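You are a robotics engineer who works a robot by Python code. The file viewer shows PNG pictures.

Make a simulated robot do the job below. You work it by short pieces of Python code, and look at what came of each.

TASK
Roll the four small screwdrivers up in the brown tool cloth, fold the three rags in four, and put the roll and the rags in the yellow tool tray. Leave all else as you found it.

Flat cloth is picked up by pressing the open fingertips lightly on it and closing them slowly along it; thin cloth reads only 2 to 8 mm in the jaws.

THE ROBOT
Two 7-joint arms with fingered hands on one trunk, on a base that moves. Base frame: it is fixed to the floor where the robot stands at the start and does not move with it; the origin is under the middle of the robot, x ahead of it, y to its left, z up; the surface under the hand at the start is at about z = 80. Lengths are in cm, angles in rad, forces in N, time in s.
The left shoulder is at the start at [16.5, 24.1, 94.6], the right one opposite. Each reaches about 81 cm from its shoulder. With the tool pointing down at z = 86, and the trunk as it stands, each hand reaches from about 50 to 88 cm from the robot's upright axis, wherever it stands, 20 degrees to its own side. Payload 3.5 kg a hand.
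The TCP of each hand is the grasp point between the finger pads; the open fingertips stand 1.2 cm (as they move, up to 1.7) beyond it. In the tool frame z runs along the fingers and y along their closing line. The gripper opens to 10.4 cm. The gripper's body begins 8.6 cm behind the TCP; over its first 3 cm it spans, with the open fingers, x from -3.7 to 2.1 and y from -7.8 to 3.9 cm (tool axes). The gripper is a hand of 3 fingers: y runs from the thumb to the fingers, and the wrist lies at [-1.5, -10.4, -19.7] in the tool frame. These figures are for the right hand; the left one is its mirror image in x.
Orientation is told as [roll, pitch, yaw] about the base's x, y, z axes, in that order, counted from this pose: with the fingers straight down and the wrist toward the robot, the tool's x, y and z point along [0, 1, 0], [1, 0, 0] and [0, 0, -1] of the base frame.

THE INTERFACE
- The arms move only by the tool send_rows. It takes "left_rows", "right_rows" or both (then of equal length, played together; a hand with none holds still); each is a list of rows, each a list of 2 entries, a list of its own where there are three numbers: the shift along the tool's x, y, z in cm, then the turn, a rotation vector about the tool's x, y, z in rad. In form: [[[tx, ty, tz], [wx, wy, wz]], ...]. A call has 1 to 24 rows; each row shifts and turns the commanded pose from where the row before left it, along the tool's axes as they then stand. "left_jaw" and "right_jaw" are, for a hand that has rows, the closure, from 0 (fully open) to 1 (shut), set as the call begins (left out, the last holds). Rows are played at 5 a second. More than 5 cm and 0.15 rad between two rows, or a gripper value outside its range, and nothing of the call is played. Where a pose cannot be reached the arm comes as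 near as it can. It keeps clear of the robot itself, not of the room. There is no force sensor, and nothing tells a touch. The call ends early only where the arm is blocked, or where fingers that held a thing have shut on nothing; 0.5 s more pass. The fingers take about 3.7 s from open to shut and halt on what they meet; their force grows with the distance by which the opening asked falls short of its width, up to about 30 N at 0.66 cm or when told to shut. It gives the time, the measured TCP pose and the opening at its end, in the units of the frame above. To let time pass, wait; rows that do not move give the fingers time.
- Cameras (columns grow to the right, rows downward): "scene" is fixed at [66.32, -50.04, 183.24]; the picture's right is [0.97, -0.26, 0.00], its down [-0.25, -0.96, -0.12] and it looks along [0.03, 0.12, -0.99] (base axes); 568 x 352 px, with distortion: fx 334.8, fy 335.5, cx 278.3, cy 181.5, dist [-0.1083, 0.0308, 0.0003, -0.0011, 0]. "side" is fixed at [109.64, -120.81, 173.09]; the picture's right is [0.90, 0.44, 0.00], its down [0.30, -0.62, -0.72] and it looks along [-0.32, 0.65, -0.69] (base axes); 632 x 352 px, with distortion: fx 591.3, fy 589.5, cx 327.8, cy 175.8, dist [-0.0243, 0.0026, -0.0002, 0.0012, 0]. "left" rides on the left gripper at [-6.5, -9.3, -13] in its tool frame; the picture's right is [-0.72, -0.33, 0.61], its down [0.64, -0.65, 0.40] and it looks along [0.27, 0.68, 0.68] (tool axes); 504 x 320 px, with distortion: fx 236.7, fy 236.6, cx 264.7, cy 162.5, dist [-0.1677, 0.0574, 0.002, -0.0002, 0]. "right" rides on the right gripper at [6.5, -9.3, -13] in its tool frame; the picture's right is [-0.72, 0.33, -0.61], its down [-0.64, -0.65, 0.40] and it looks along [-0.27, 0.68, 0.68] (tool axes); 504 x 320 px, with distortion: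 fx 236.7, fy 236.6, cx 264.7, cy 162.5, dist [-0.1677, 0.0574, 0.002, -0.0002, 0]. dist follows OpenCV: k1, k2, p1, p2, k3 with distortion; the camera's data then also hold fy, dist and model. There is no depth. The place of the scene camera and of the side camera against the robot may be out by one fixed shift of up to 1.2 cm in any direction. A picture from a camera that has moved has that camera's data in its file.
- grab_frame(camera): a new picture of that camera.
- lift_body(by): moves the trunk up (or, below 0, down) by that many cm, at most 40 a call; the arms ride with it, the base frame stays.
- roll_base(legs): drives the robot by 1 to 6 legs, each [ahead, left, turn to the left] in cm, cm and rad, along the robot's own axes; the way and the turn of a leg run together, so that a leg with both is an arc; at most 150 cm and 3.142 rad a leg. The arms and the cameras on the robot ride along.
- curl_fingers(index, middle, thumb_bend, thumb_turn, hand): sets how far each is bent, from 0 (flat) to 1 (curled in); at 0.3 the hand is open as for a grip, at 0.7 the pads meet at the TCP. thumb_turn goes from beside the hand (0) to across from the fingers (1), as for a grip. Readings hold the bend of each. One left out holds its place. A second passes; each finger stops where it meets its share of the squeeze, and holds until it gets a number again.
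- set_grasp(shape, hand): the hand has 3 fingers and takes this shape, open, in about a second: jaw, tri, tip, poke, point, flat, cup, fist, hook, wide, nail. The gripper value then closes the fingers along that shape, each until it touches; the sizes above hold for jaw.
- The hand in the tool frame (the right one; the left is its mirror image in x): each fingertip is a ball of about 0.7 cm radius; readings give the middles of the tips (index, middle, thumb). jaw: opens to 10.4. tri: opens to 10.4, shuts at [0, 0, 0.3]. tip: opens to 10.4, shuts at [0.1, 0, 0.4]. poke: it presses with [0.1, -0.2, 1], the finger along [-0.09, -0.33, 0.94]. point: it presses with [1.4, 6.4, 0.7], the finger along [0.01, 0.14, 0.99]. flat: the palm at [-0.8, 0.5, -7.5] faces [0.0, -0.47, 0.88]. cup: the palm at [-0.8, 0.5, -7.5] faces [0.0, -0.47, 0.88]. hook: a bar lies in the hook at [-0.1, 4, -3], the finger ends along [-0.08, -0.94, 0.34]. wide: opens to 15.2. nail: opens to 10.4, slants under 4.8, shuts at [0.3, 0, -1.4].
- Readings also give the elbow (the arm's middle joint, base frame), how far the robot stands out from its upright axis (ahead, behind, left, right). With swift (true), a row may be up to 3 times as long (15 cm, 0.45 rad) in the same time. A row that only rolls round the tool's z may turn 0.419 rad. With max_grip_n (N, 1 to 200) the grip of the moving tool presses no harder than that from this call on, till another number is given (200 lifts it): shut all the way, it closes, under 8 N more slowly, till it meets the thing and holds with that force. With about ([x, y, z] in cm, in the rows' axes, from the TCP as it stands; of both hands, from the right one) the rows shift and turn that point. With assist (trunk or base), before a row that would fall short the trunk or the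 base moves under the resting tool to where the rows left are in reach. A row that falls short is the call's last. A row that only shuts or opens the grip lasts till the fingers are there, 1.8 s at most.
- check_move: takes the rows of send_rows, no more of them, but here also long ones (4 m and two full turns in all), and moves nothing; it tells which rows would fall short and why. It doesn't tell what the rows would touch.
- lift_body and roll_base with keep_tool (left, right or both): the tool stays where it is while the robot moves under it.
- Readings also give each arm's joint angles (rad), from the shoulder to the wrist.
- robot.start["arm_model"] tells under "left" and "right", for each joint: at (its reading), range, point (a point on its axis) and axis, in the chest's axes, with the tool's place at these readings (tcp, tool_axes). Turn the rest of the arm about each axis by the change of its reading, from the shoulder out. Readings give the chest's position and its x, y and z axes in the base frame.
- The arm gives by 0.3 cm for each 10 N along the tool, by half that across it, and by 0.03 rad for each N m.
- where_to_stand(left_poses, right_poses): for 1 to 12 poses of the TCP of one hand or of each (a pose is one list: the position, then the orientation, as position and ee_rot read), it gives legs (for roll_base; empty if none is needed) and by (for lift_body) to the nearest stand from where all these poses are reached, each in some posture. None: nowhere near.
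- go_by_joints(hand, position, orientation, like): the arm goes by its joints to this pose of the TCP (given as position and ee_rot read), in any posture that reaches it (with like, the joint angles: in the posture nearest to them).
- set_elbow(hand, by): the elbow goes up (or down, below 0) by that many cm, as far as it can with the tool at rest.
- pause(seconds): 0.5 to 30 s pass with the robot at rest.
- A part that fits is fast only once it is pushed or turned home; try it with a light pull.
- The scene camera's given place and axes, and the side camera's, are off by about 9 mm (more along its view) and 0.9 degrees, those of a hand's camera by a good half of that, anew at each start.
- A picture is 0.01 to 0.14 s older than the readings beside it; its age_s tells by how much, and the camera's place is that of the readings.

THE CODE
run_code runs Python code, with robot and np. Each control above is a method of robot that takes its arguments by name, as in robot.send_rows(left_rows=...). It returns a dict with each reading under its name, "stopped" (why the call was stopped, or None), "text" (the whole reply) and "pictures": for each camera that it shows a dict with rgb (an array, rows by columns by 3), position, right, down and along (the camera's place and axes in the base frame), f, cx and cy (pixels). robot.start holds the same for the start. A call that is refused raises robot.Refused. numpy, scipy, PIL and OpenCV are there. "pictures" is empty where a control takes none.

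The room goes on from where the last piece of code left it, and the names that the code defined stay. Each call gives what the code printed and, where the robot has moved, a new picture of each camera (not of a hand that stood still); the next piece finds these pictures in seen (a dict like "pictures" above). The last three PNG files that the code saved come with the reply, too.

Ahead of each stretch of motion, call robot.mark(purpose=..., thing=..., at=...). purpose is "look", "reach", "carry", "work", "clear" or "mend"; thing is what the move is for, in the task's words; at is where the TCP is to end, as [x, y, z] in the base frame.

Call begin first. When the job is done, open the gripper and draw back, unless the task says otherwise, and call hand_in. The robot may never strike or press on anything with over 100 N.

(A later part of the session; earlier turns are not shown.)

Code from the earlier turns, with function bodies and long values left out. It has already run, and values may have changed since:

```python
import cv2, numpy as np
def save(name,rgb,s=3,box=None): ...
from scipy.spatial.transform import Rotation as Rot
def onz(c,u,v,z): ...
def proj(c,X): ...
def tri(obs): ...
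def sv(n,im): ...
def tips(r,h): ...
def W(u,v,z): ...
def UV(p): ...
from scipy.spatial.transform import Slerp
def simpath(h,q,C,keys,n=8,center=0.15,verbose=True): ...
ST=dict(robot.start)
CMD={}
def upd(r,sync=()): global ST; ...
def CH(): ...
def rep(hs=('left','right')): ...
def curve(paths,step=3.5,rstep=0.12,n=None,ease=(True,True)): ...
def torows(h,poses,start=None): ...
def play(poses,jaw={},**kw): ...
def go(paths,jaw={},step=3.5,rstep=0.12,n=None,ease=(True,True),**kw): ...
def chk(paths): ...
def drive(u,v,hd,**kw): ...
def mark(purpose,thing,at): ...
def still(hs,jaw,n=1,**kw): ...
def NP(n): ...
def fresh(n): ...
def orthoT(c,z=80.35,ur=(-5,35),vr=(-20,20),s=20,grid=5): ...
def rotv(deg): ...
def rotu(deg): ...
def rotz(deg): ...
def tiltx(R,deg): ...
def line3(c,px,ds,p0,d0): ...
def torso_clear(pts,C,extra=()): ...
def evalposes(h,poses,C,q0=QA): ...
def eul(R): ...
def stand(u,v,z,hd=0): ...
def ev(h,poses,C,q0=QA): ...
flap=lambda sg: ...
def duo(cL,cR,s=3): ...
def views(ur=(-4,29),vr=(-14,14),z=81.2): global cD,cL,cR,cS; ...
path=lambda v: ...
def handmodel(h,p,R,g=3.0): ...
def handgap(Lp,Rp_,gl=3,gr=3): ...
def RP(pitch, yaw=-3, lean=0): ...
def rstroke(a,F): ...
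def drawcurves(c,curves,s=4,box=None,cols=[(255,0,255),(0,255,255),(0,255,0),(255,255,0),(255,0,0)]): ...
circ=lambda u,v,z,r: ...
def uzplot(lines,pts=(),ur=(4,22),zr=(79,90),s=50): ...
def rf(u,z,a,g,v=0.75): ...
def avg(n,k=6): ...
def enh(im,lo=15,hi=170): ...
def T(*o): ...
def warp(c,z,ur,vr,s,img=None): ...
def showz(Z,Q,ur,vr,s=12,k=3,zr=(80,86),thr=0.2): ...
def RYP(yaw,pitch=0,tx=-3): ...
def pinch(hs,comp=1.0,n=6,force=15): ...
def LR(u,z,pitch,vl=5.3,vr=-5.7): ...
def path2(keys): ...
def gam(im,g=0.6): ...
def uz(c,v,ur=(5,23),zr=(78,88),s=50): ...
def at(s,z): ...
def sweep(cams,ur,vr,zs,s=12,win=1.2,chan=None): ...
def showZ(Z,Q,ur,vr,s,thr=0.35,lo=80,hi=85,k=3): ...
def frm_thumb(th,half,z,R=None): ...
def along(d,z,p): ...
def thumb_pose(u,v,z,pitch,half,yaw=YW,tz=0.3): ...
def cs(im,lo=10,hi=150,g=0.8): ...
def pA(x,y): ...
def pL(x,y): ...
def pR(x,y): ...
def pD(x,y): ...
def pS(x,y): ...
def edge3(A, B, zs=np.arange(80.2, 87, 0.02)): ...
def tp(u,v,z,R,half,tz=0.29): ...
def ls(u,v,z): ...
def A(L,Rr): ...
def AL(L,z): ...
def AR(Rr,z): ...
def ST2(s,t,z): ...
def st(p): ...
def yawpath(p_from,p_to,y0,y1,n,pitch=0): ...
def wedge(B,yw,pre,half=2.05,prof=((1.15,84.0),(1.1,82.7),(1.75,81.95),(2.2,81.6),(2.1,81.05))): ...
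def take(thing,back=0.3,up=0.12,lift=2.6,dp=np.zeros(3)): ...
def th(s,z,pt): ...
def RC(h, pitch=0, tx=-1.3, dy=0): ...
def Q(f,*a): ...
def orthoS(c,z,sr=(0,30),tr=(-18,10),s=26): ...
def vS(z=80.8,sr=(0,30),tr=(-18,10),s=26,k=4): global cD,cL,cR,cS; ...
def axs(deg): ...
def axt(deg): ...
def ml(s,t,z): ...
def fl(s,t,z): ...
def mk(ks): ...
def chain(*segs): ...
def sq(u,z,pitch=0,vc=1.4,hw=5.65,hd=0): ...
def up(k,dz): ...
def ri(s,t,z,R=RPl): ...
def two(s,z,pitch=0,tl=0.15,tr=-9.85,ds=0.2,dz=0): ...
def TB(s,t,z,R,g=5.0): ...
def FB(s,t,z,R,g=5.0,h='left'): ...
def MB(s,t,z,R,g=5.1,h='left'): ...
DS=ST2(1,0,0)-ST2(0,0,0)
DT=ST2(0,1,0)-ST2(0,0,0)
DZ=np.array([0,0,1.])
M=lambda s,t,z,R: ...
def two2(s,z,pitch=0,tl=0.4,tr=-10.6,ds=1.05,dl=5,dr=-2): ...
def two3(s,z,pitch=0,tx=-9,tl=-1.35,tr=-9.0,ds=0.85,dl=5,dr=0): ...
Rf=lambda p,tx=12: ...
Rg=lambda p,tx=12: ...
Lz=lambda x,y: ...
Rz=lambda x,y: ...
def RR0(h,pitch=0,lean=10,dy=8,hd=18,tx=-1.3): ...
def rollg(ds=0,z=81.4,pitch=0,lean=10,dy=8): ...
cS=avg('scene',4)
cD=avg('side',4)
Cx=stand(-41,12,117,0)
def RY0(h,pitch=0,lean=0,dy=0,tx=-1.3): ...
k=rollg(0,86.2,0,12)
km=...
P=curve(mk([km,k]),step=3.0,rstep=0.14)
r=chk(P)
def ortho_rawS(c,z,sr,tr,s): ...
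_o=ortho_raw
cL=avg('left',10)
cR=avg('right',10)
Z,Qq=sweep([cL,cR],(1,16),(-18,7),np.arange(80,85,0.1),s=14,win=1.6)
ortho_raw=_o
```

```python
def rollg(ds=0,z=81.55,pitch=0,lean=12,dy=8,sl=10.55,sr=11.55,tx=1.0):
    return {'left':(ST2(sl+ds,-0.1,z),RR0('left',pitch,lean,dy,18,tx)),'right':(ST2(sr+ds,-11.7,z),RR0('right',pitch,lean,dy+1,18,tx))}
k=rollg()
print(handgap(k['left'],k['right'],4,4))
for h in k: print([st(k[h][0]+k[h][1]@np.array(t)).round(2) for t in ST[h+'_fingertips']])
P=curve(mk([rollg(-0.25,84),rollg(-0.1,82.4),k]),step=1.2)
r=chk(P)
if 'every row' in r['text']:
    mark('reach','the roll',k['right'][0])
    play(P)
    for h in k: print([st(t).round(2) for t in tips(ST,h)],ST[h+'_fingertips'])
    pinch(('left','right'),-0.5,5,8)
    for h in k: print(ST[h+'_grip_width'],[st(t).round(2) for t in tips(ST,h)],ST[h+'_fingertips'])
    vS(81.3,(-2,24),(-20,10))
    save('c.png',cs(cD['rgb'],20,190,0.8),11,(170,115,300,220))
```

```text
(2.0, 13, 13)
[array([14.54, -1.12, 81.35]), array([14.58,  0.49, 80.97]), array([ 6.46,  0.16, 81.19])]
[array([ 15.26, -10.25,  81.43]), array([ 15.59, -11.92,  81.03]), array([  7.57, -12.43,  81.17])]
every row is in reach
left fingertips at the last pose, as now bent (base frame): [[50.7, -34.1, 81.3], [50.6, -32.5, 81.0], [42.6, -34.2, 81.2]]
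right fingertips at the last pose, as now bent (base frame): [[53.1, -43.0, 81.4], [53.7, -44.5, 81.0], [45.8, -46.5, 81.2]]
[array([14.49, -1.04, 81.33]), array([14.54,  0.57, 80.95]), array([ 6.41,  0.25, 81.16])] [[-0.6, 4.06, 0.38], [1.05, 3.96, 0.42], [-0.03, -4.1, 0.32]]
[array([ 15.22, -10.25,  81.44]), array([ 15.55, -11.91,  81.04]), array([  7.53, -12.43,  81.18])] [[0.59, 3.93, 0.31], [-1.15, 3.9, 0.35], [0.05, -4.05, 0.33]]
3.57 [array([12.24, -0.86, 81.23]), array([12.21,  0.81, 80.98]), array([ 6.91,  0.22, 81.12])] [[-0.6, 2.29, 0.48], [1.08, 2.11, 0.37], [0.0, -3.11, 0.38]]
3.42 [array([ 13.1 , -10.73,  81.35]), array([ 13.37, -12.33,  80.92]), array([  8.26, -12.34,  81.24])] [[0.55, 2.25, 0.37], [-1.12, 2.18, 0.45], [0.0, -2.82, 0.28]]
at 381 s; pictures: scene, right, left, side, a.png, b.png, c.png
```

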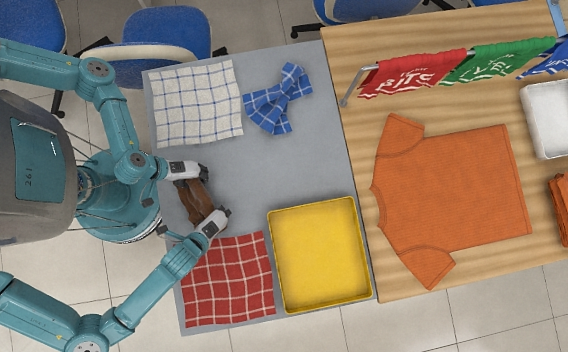

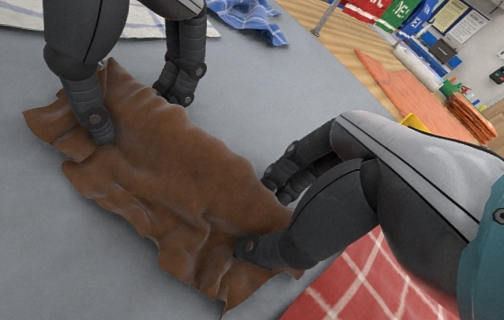

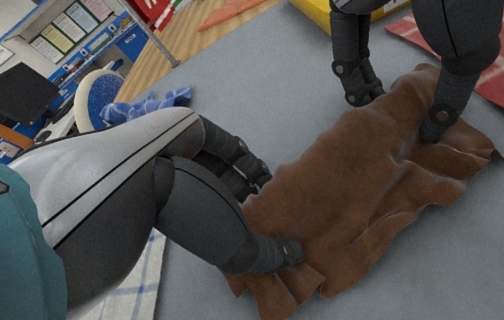

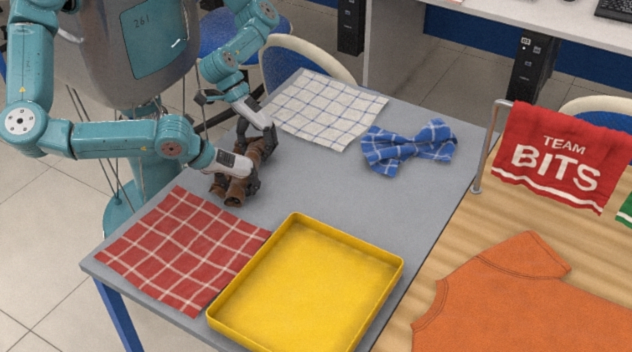

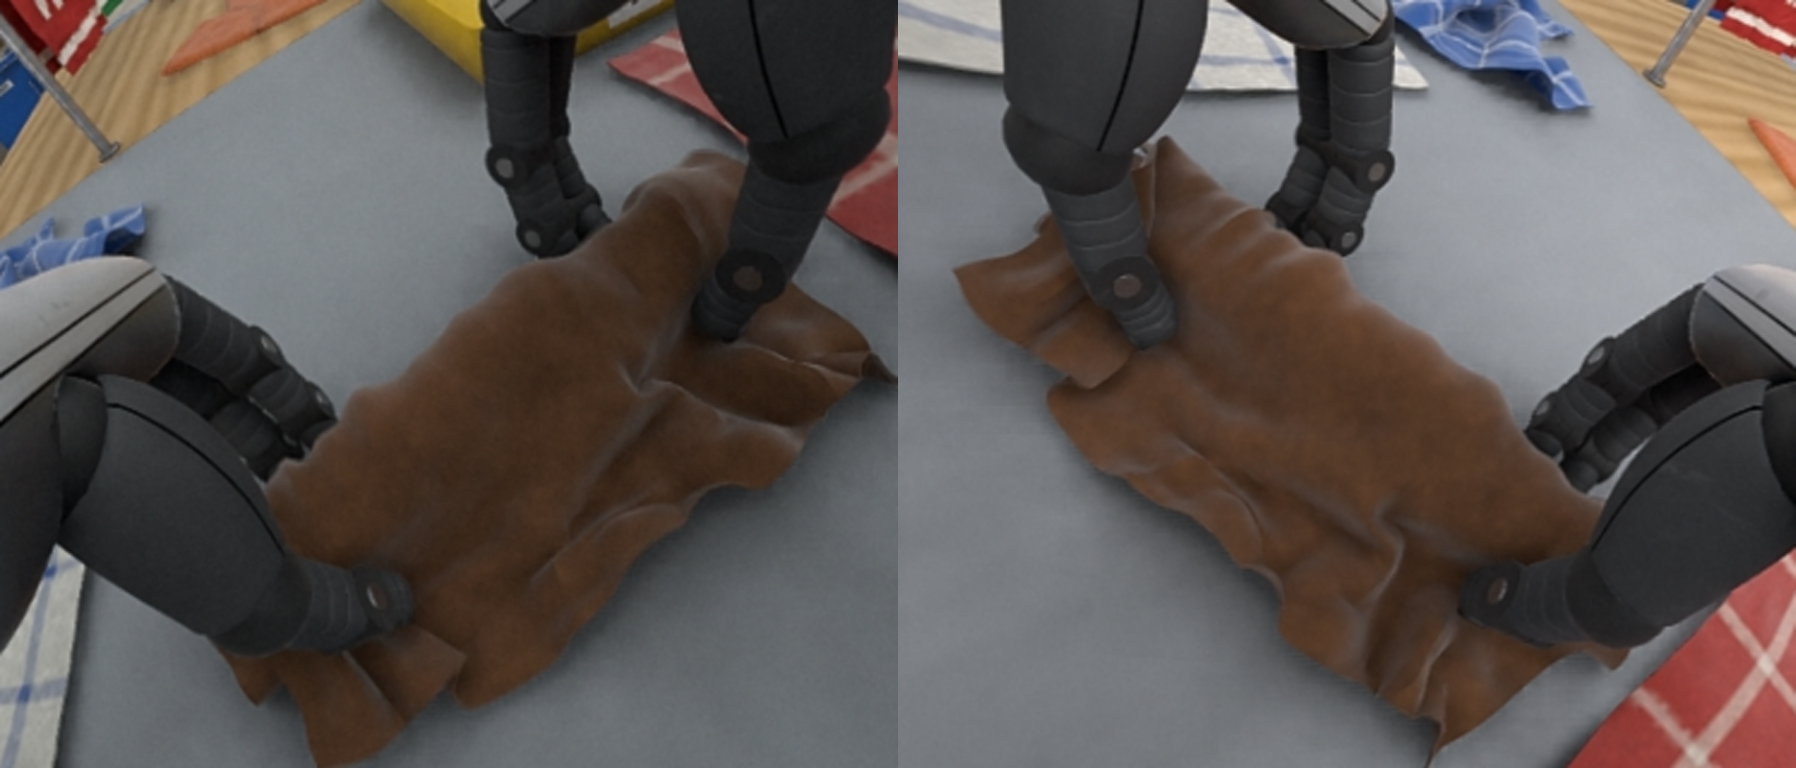

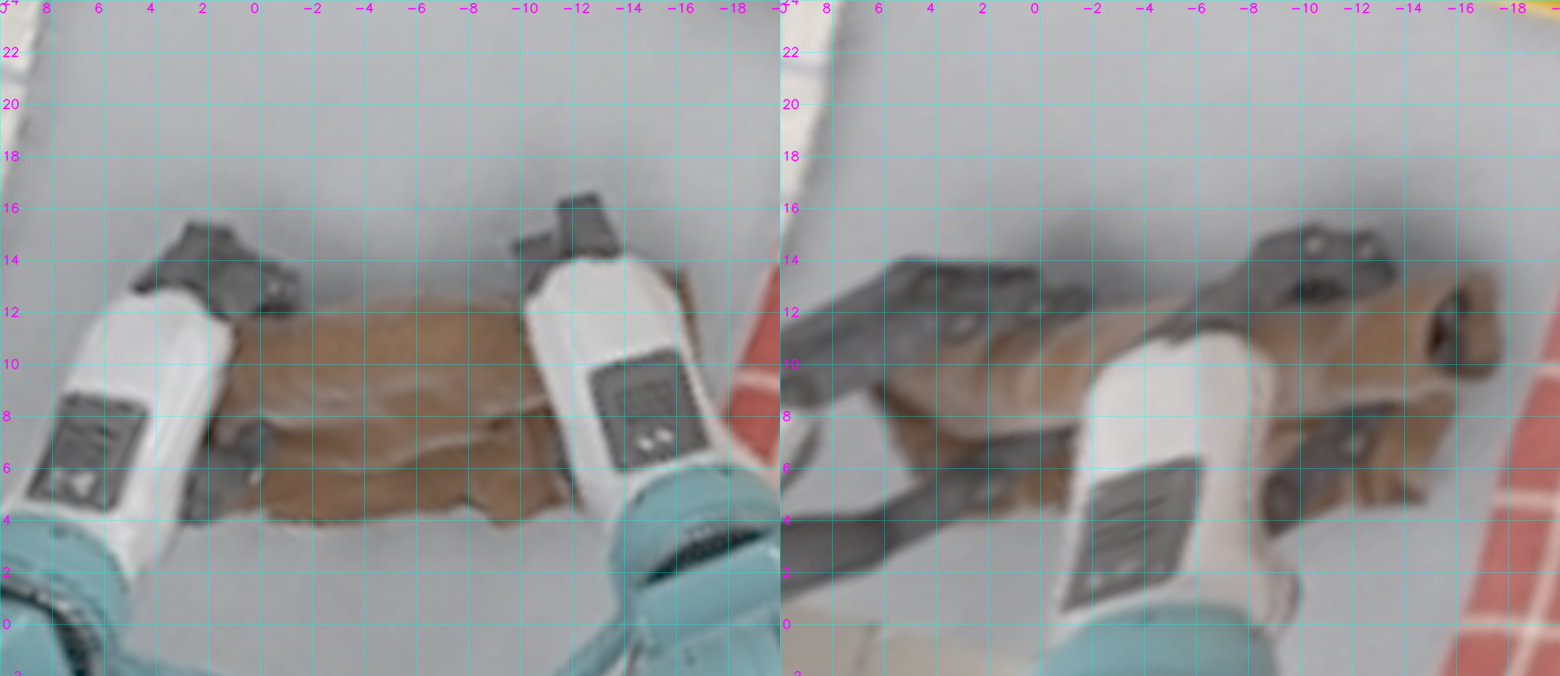

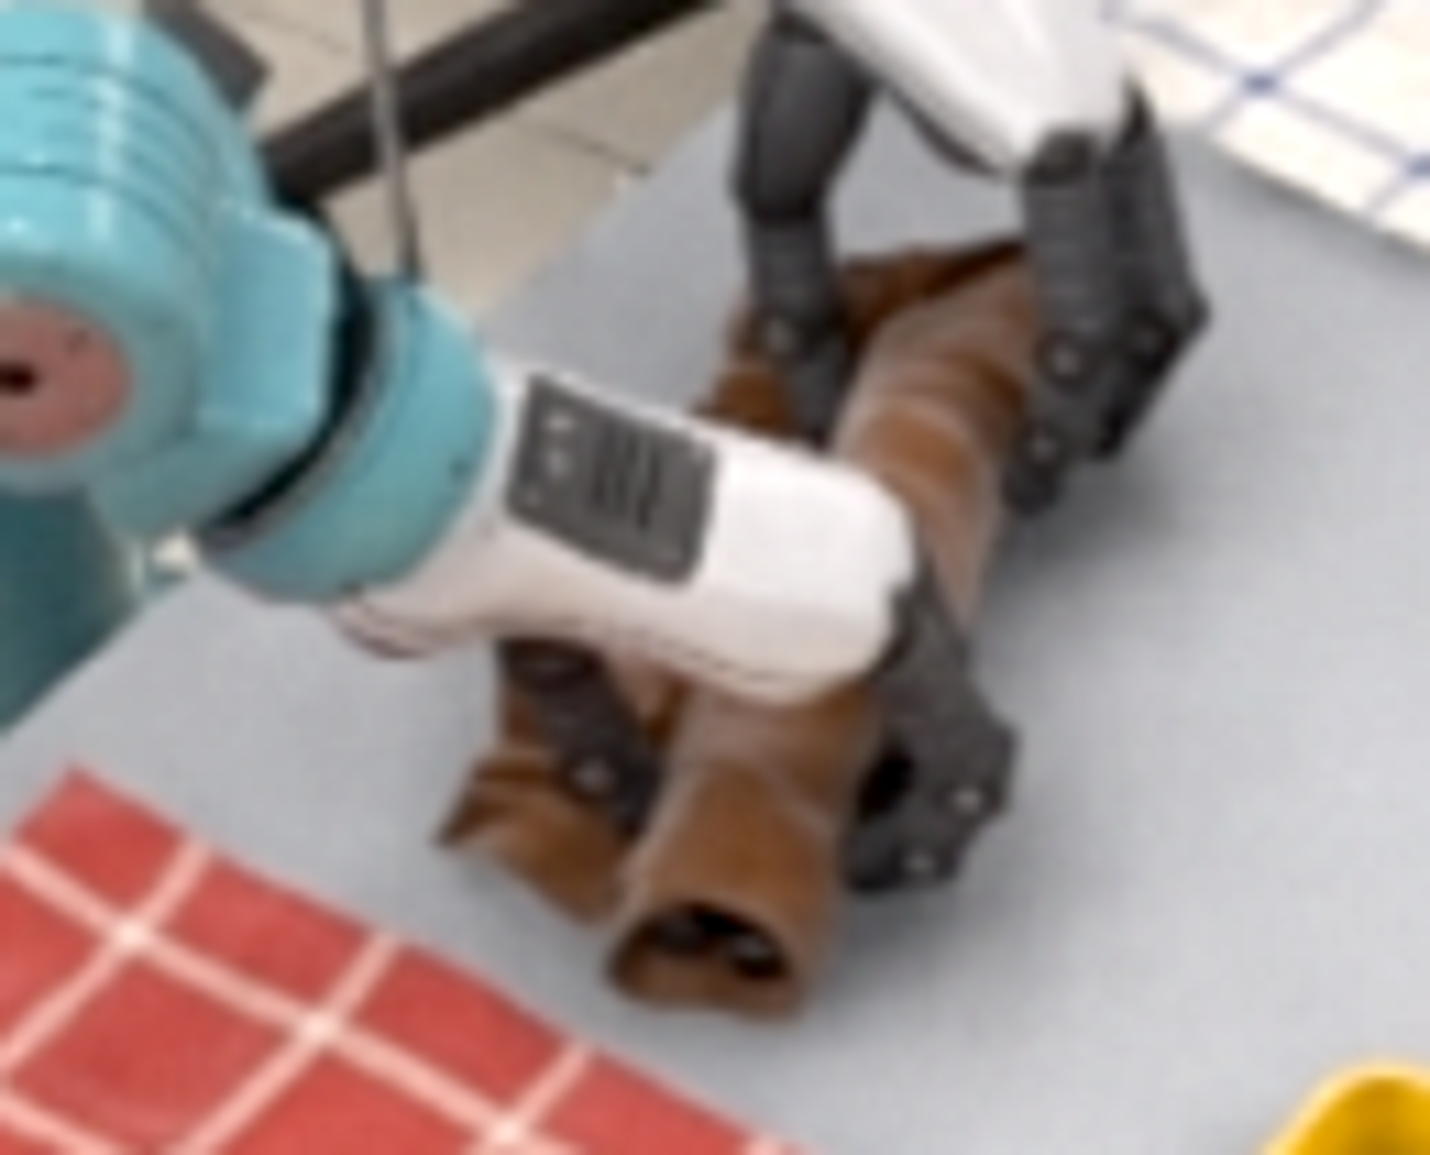

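```python
G0={h:CMD[h] for h in CMD}
def rigid(G,d=(0,0,0),pitch=0,yaw=0):
    c=(G['left'][0]+G['right'][0])/2;a=G['left'][0]-G['right'][0];a/=np.linalg.norm(a)
    Rr_=rotz(yaw)@Rot.from_rotvec(a*np.radians(pitch)).as_matrix()
    return {h:(c+np.array(d)+Rr_@(G[h][0]-c),Rr_@G[h][1]) for h in G}
ks=[rigid(G0,DZ*1.5+DS*0.3,-2),rigid(G0,DZ*3.8+DS*1.8,-12),rigid(G0,DZ*5.0+DS*3.5,-22)]
P=curve(mk(ks),step=1.0)
r=chk(P)
if 'every row' in r['text']:
    mark('work','the roll',ks[-1]['right'][0])
    play(P)
    for h in k: print(ST[h+'_grip_width'],[st(t).round(2) for t in tips(ST,h)],ST[h+'_fingertips'])
    vS(85,(-2,24),(-20,10))
    save('c.png',cs(cD['rgb'],20,190,0.8),11,(180,105,310,210))
```

```text
every row is in reach
left fingertips at the last pose, as now bent (base frame): [[51.8, -33.7, 87.1], [51.1, -32.1, 86.3], [46.7, -33.5, 85.0]]
right fingertips at the last pose, as now bent (base frame): [[53.8, -43.4, 86.9], [54.4, -45.0, 86.4], [49.9, -45.6, 85.0]]
1.01 [array([14.64, -0.77, 86.79]), array([14.1 ,  1.05, 86.14]), array([12.2 , -0.03, 85.8 ])] [[-0.66, 1.21, 0.27], [1.13, 0.3, 0.36], [-0.16, -1.48, 0.18]]
2.26 [array([ 15.8 , -10.81,  86.89]), array([ 16.02, -12.47,  86.62]), array([ 11.93, -12.3 ,  85.14])] [[0.62, 1.46, 0.42], [-1.06, 1.22, 0.34], [0.02, -3.0, 0.34]]
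at 385 s; pictures: scene, right, left, side, a.png, b.png, c.png
```

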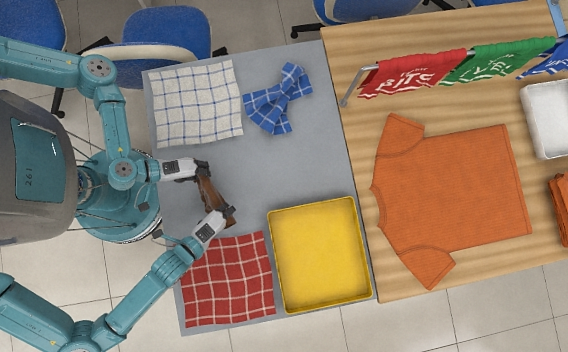

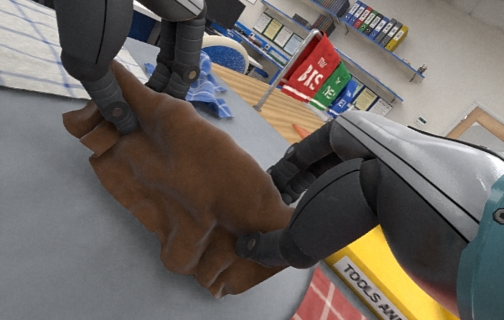

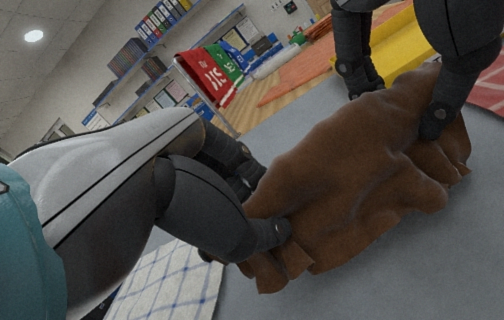

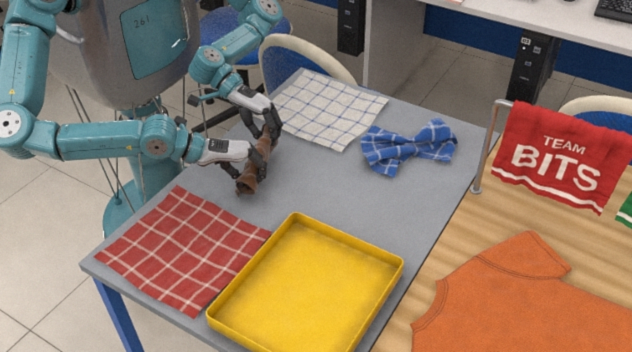

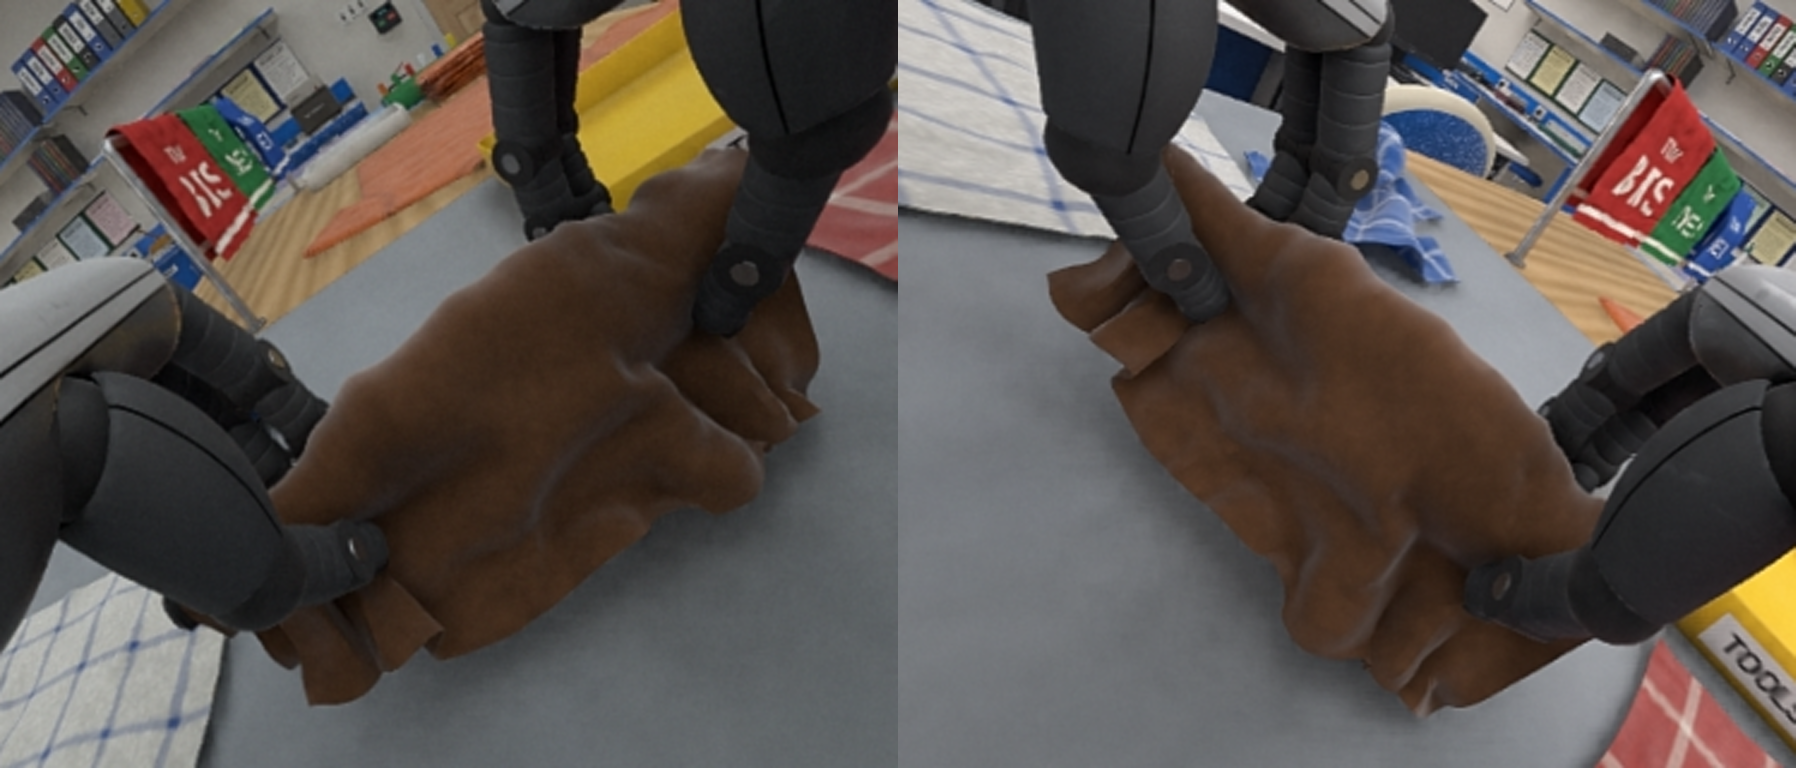

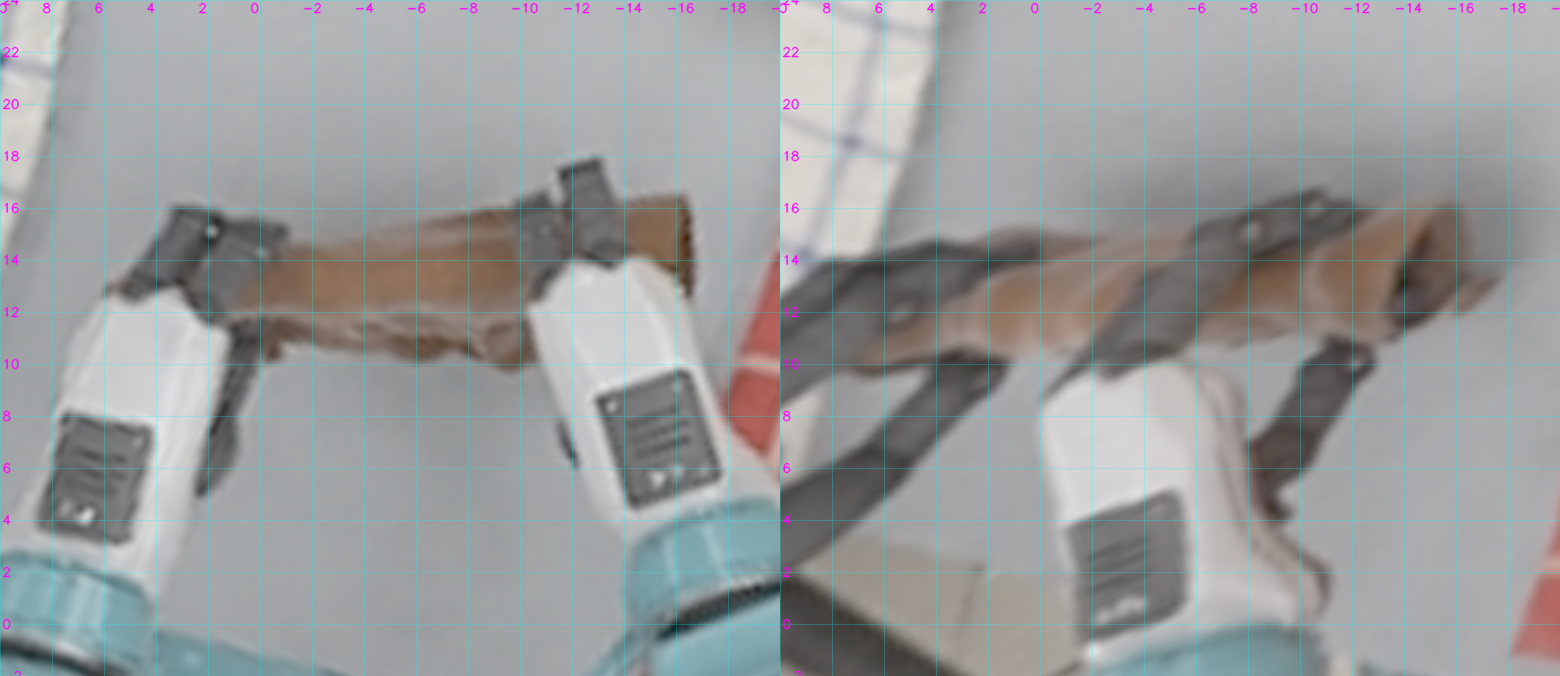

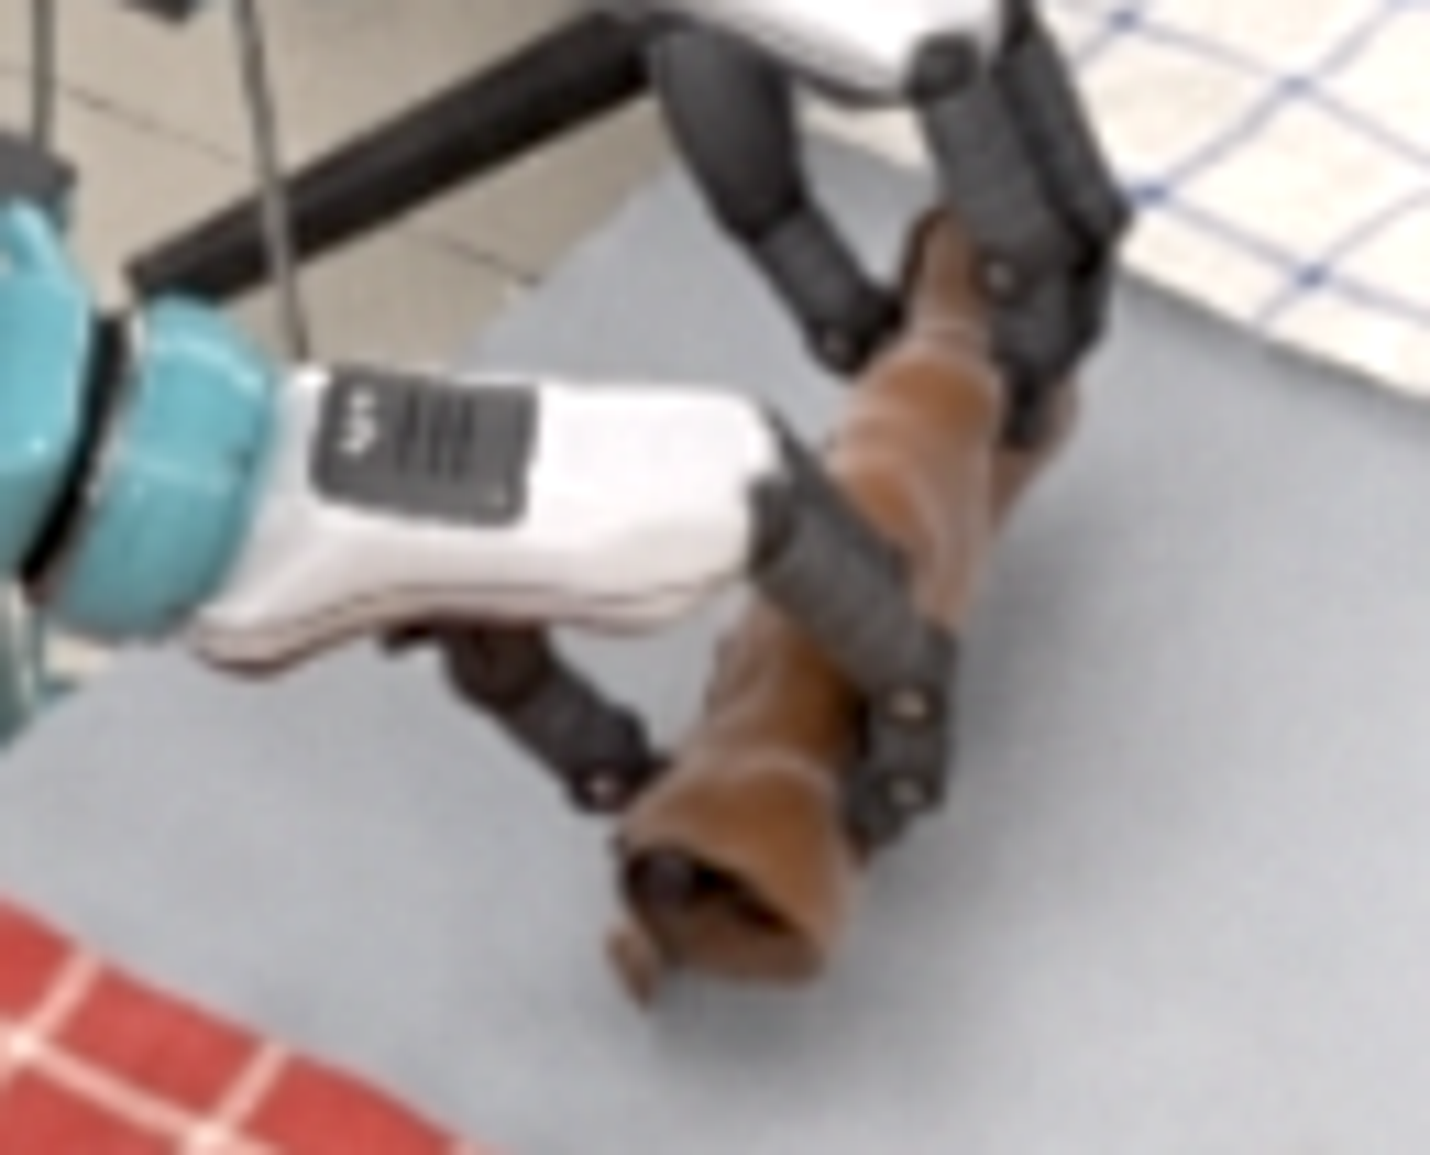

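```python
save('a.png',cs(cL['rgb'],3,110,0.6),8,(170,190,330,310))
save('b.png',cs(cR['rgb'],3,120,0.6),5,(40,40,320,310))
save('c.png',cs(cS['rgb'],10,190,0.7),12,(160,150,250,240))
```

```text
at 385 s; pictures: a.png, b.png, c.png
```

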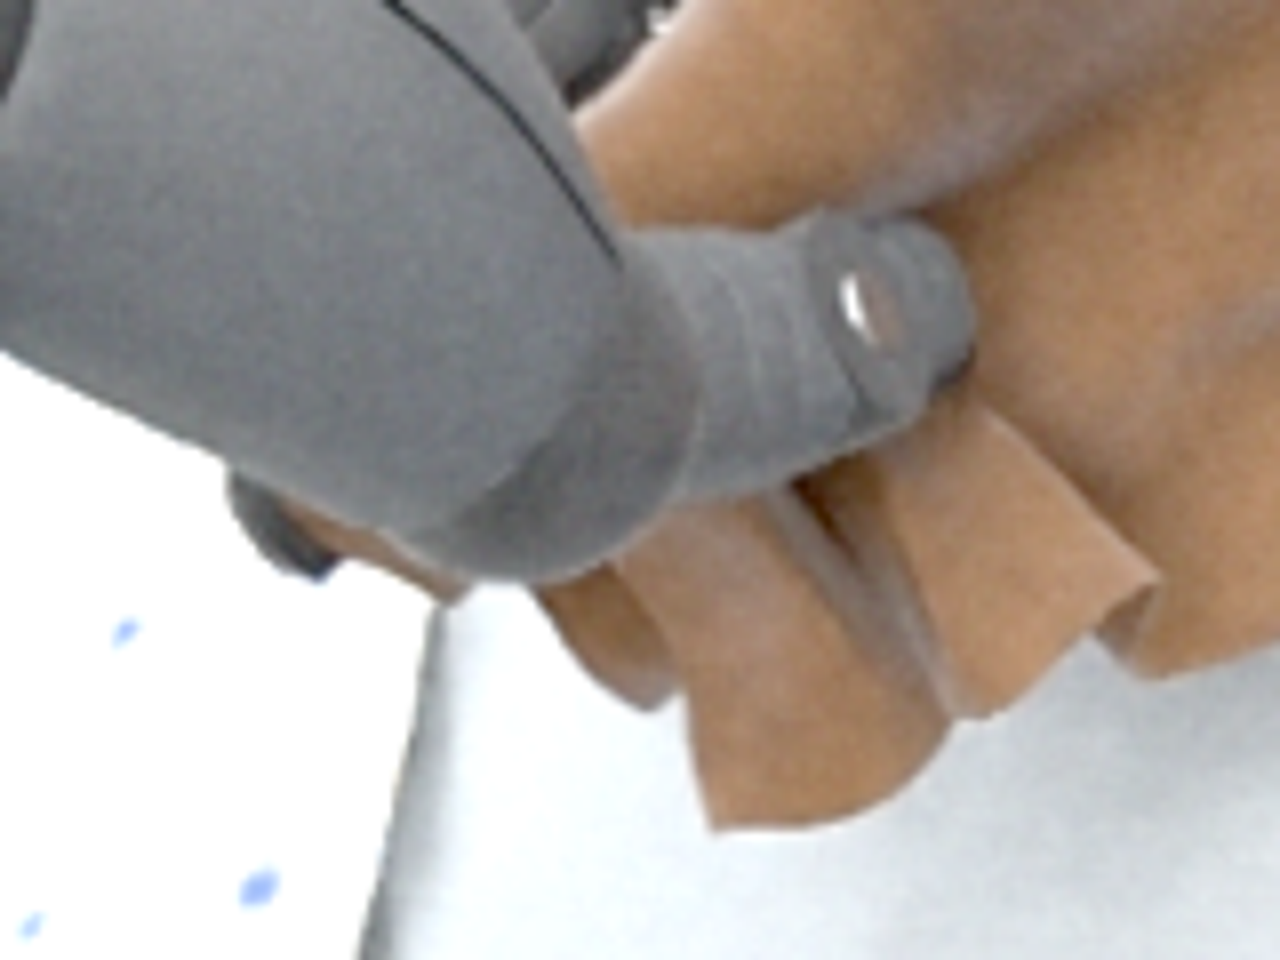

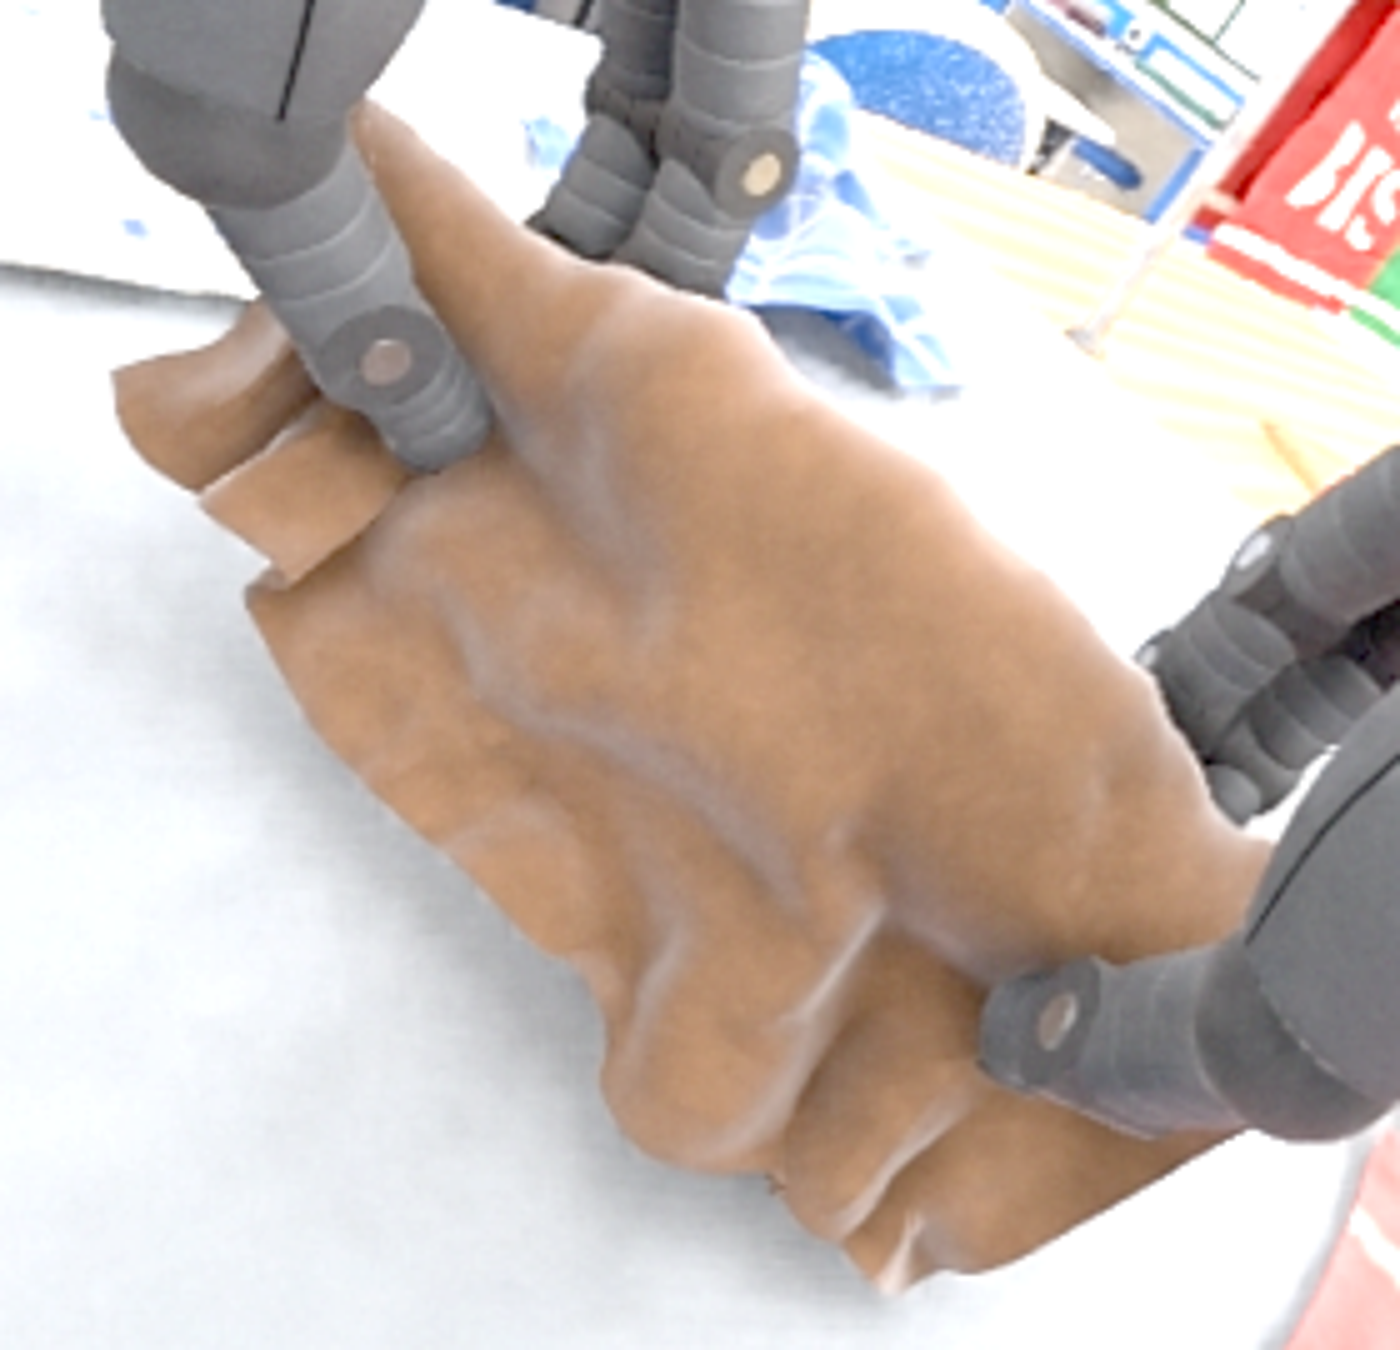

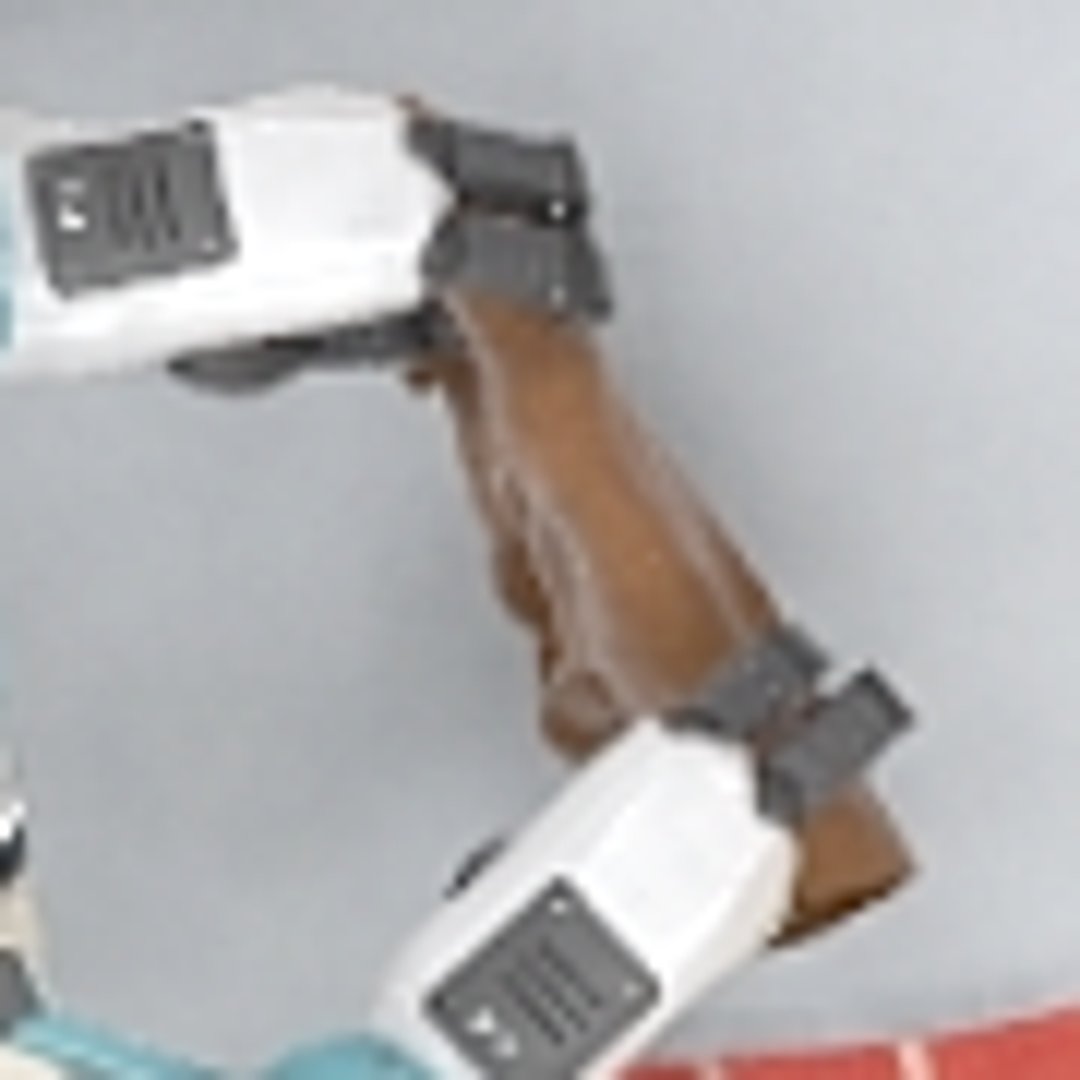

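```python
def ont(c,x,y,t):
    a=st(onz(c,x,y,80));b=st(onz(c,x,y,84));f=(t-a[1])/(b[1]-a[1]);return (a+f*(b-a)).round(2)
print('blue butt',ont(cL,205,256,5.2),ont(cL,205,256,6))
D_=lambda x,y:(cD,180+(x+.5)/11-.5,105+(y+.5)/11-.5)
for nm,p in (('green',(665,880)),('red',(770,945)),('bottom',(790,985)),('tailcorner',(645,1010))): print(nm,ont(*D_(*p),-16),ont(*D_(*p),-15))
for a,b in [((305,705),(1047,272)),((443,632),(1130,372)),((820,410),(1422,713)),((765,447),(1365,662)),((645,535),(1275,555))]:
    print(Q(A,a,b))
```

```text
blue butt [12.28  5.2  87.53] [13.48  6.   86.73]
green [ 13.25 -16.    86.88] [ 12.7  -15.    85.79]
red [ 15.31 -16.    85.68] [ 14.79 -15.    84.57]
bottom [ 15.63 -16.    84.66] [ 15.11 -15.    83.54]
tailcorner [ 12.37 -16.    83.02] [ 11.82 -15.    81.89]
[10.02  3.62 84.27]
[ 9.76 -0.7  84.01]
[ 10.39 -13.27  81.  ]
[ 10.06 -10.98  81.62]
[10.7  -6.83 81.35]
at 385 s; pictures: none, as the robot has not moved
```

```python
base=lambda ds,dz,dt,p=-22:rigid(G0,DZ*(5+dz)+DS*(3.5+ds)+DT*dt,p)
ks=[base(-0.7,-1.2,0.3),base(-3.0,-2.4,1.0),base(-5.0,-3.55,1.6),base(-6.0,-3.95,1.9)]
P=curve(mk(ks),step=0.8)
r=chk(P)
if 'every row' in r['text']:
    mark('work','the roll',ks[-1]['right'][0])
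    play(P)
    for h in k: print(ST[h+'_grip_width'],[st(t).round(2) for t in tips(ST,h)],ST[h+'_fingertips'])
    vS(82,(-2,24),(-20,10))
    save('c.png',cs(cD['rgb'],20,190,0.8),11,(170,110,300,215))
```

```text
every row is in reach
left fingertips at the last pose, as now bent (base frame): [[44.7, -32.9, 82.8], [43.7, -31.3, 82.1], [42.1, -32.6, 81.8]]
right fingertips at the last pose, as now bent (base frame): [[47.4, -42.7, 82.9], [48.0, -44.2, 82.5], [43.9, -44.8, 81.2]]
0.93 [array([ 8.65,  1.14, 83.29]), array([ 8.35,  2.87, 82.75]), array([ 6.47,  1.92, 82.44])] [[-0.54, 1.08, 0.35], [1.18, 0.44, 0.43], [0.0, -1.32, 0.2]]
2.03 [array([ 9.57, -9.03, 82.9 ]), array([  9.66, -10.65,  82.4 ]), array([  5.86, -10.41,  81.13])] [[0.57, 1.3, 0.34], [-1.07, 0.86, 0.43], [0.02, -3.0, 0.34]]
at 391 s; pictures: scene, right, left, side, a.png, b.png, c.png
```

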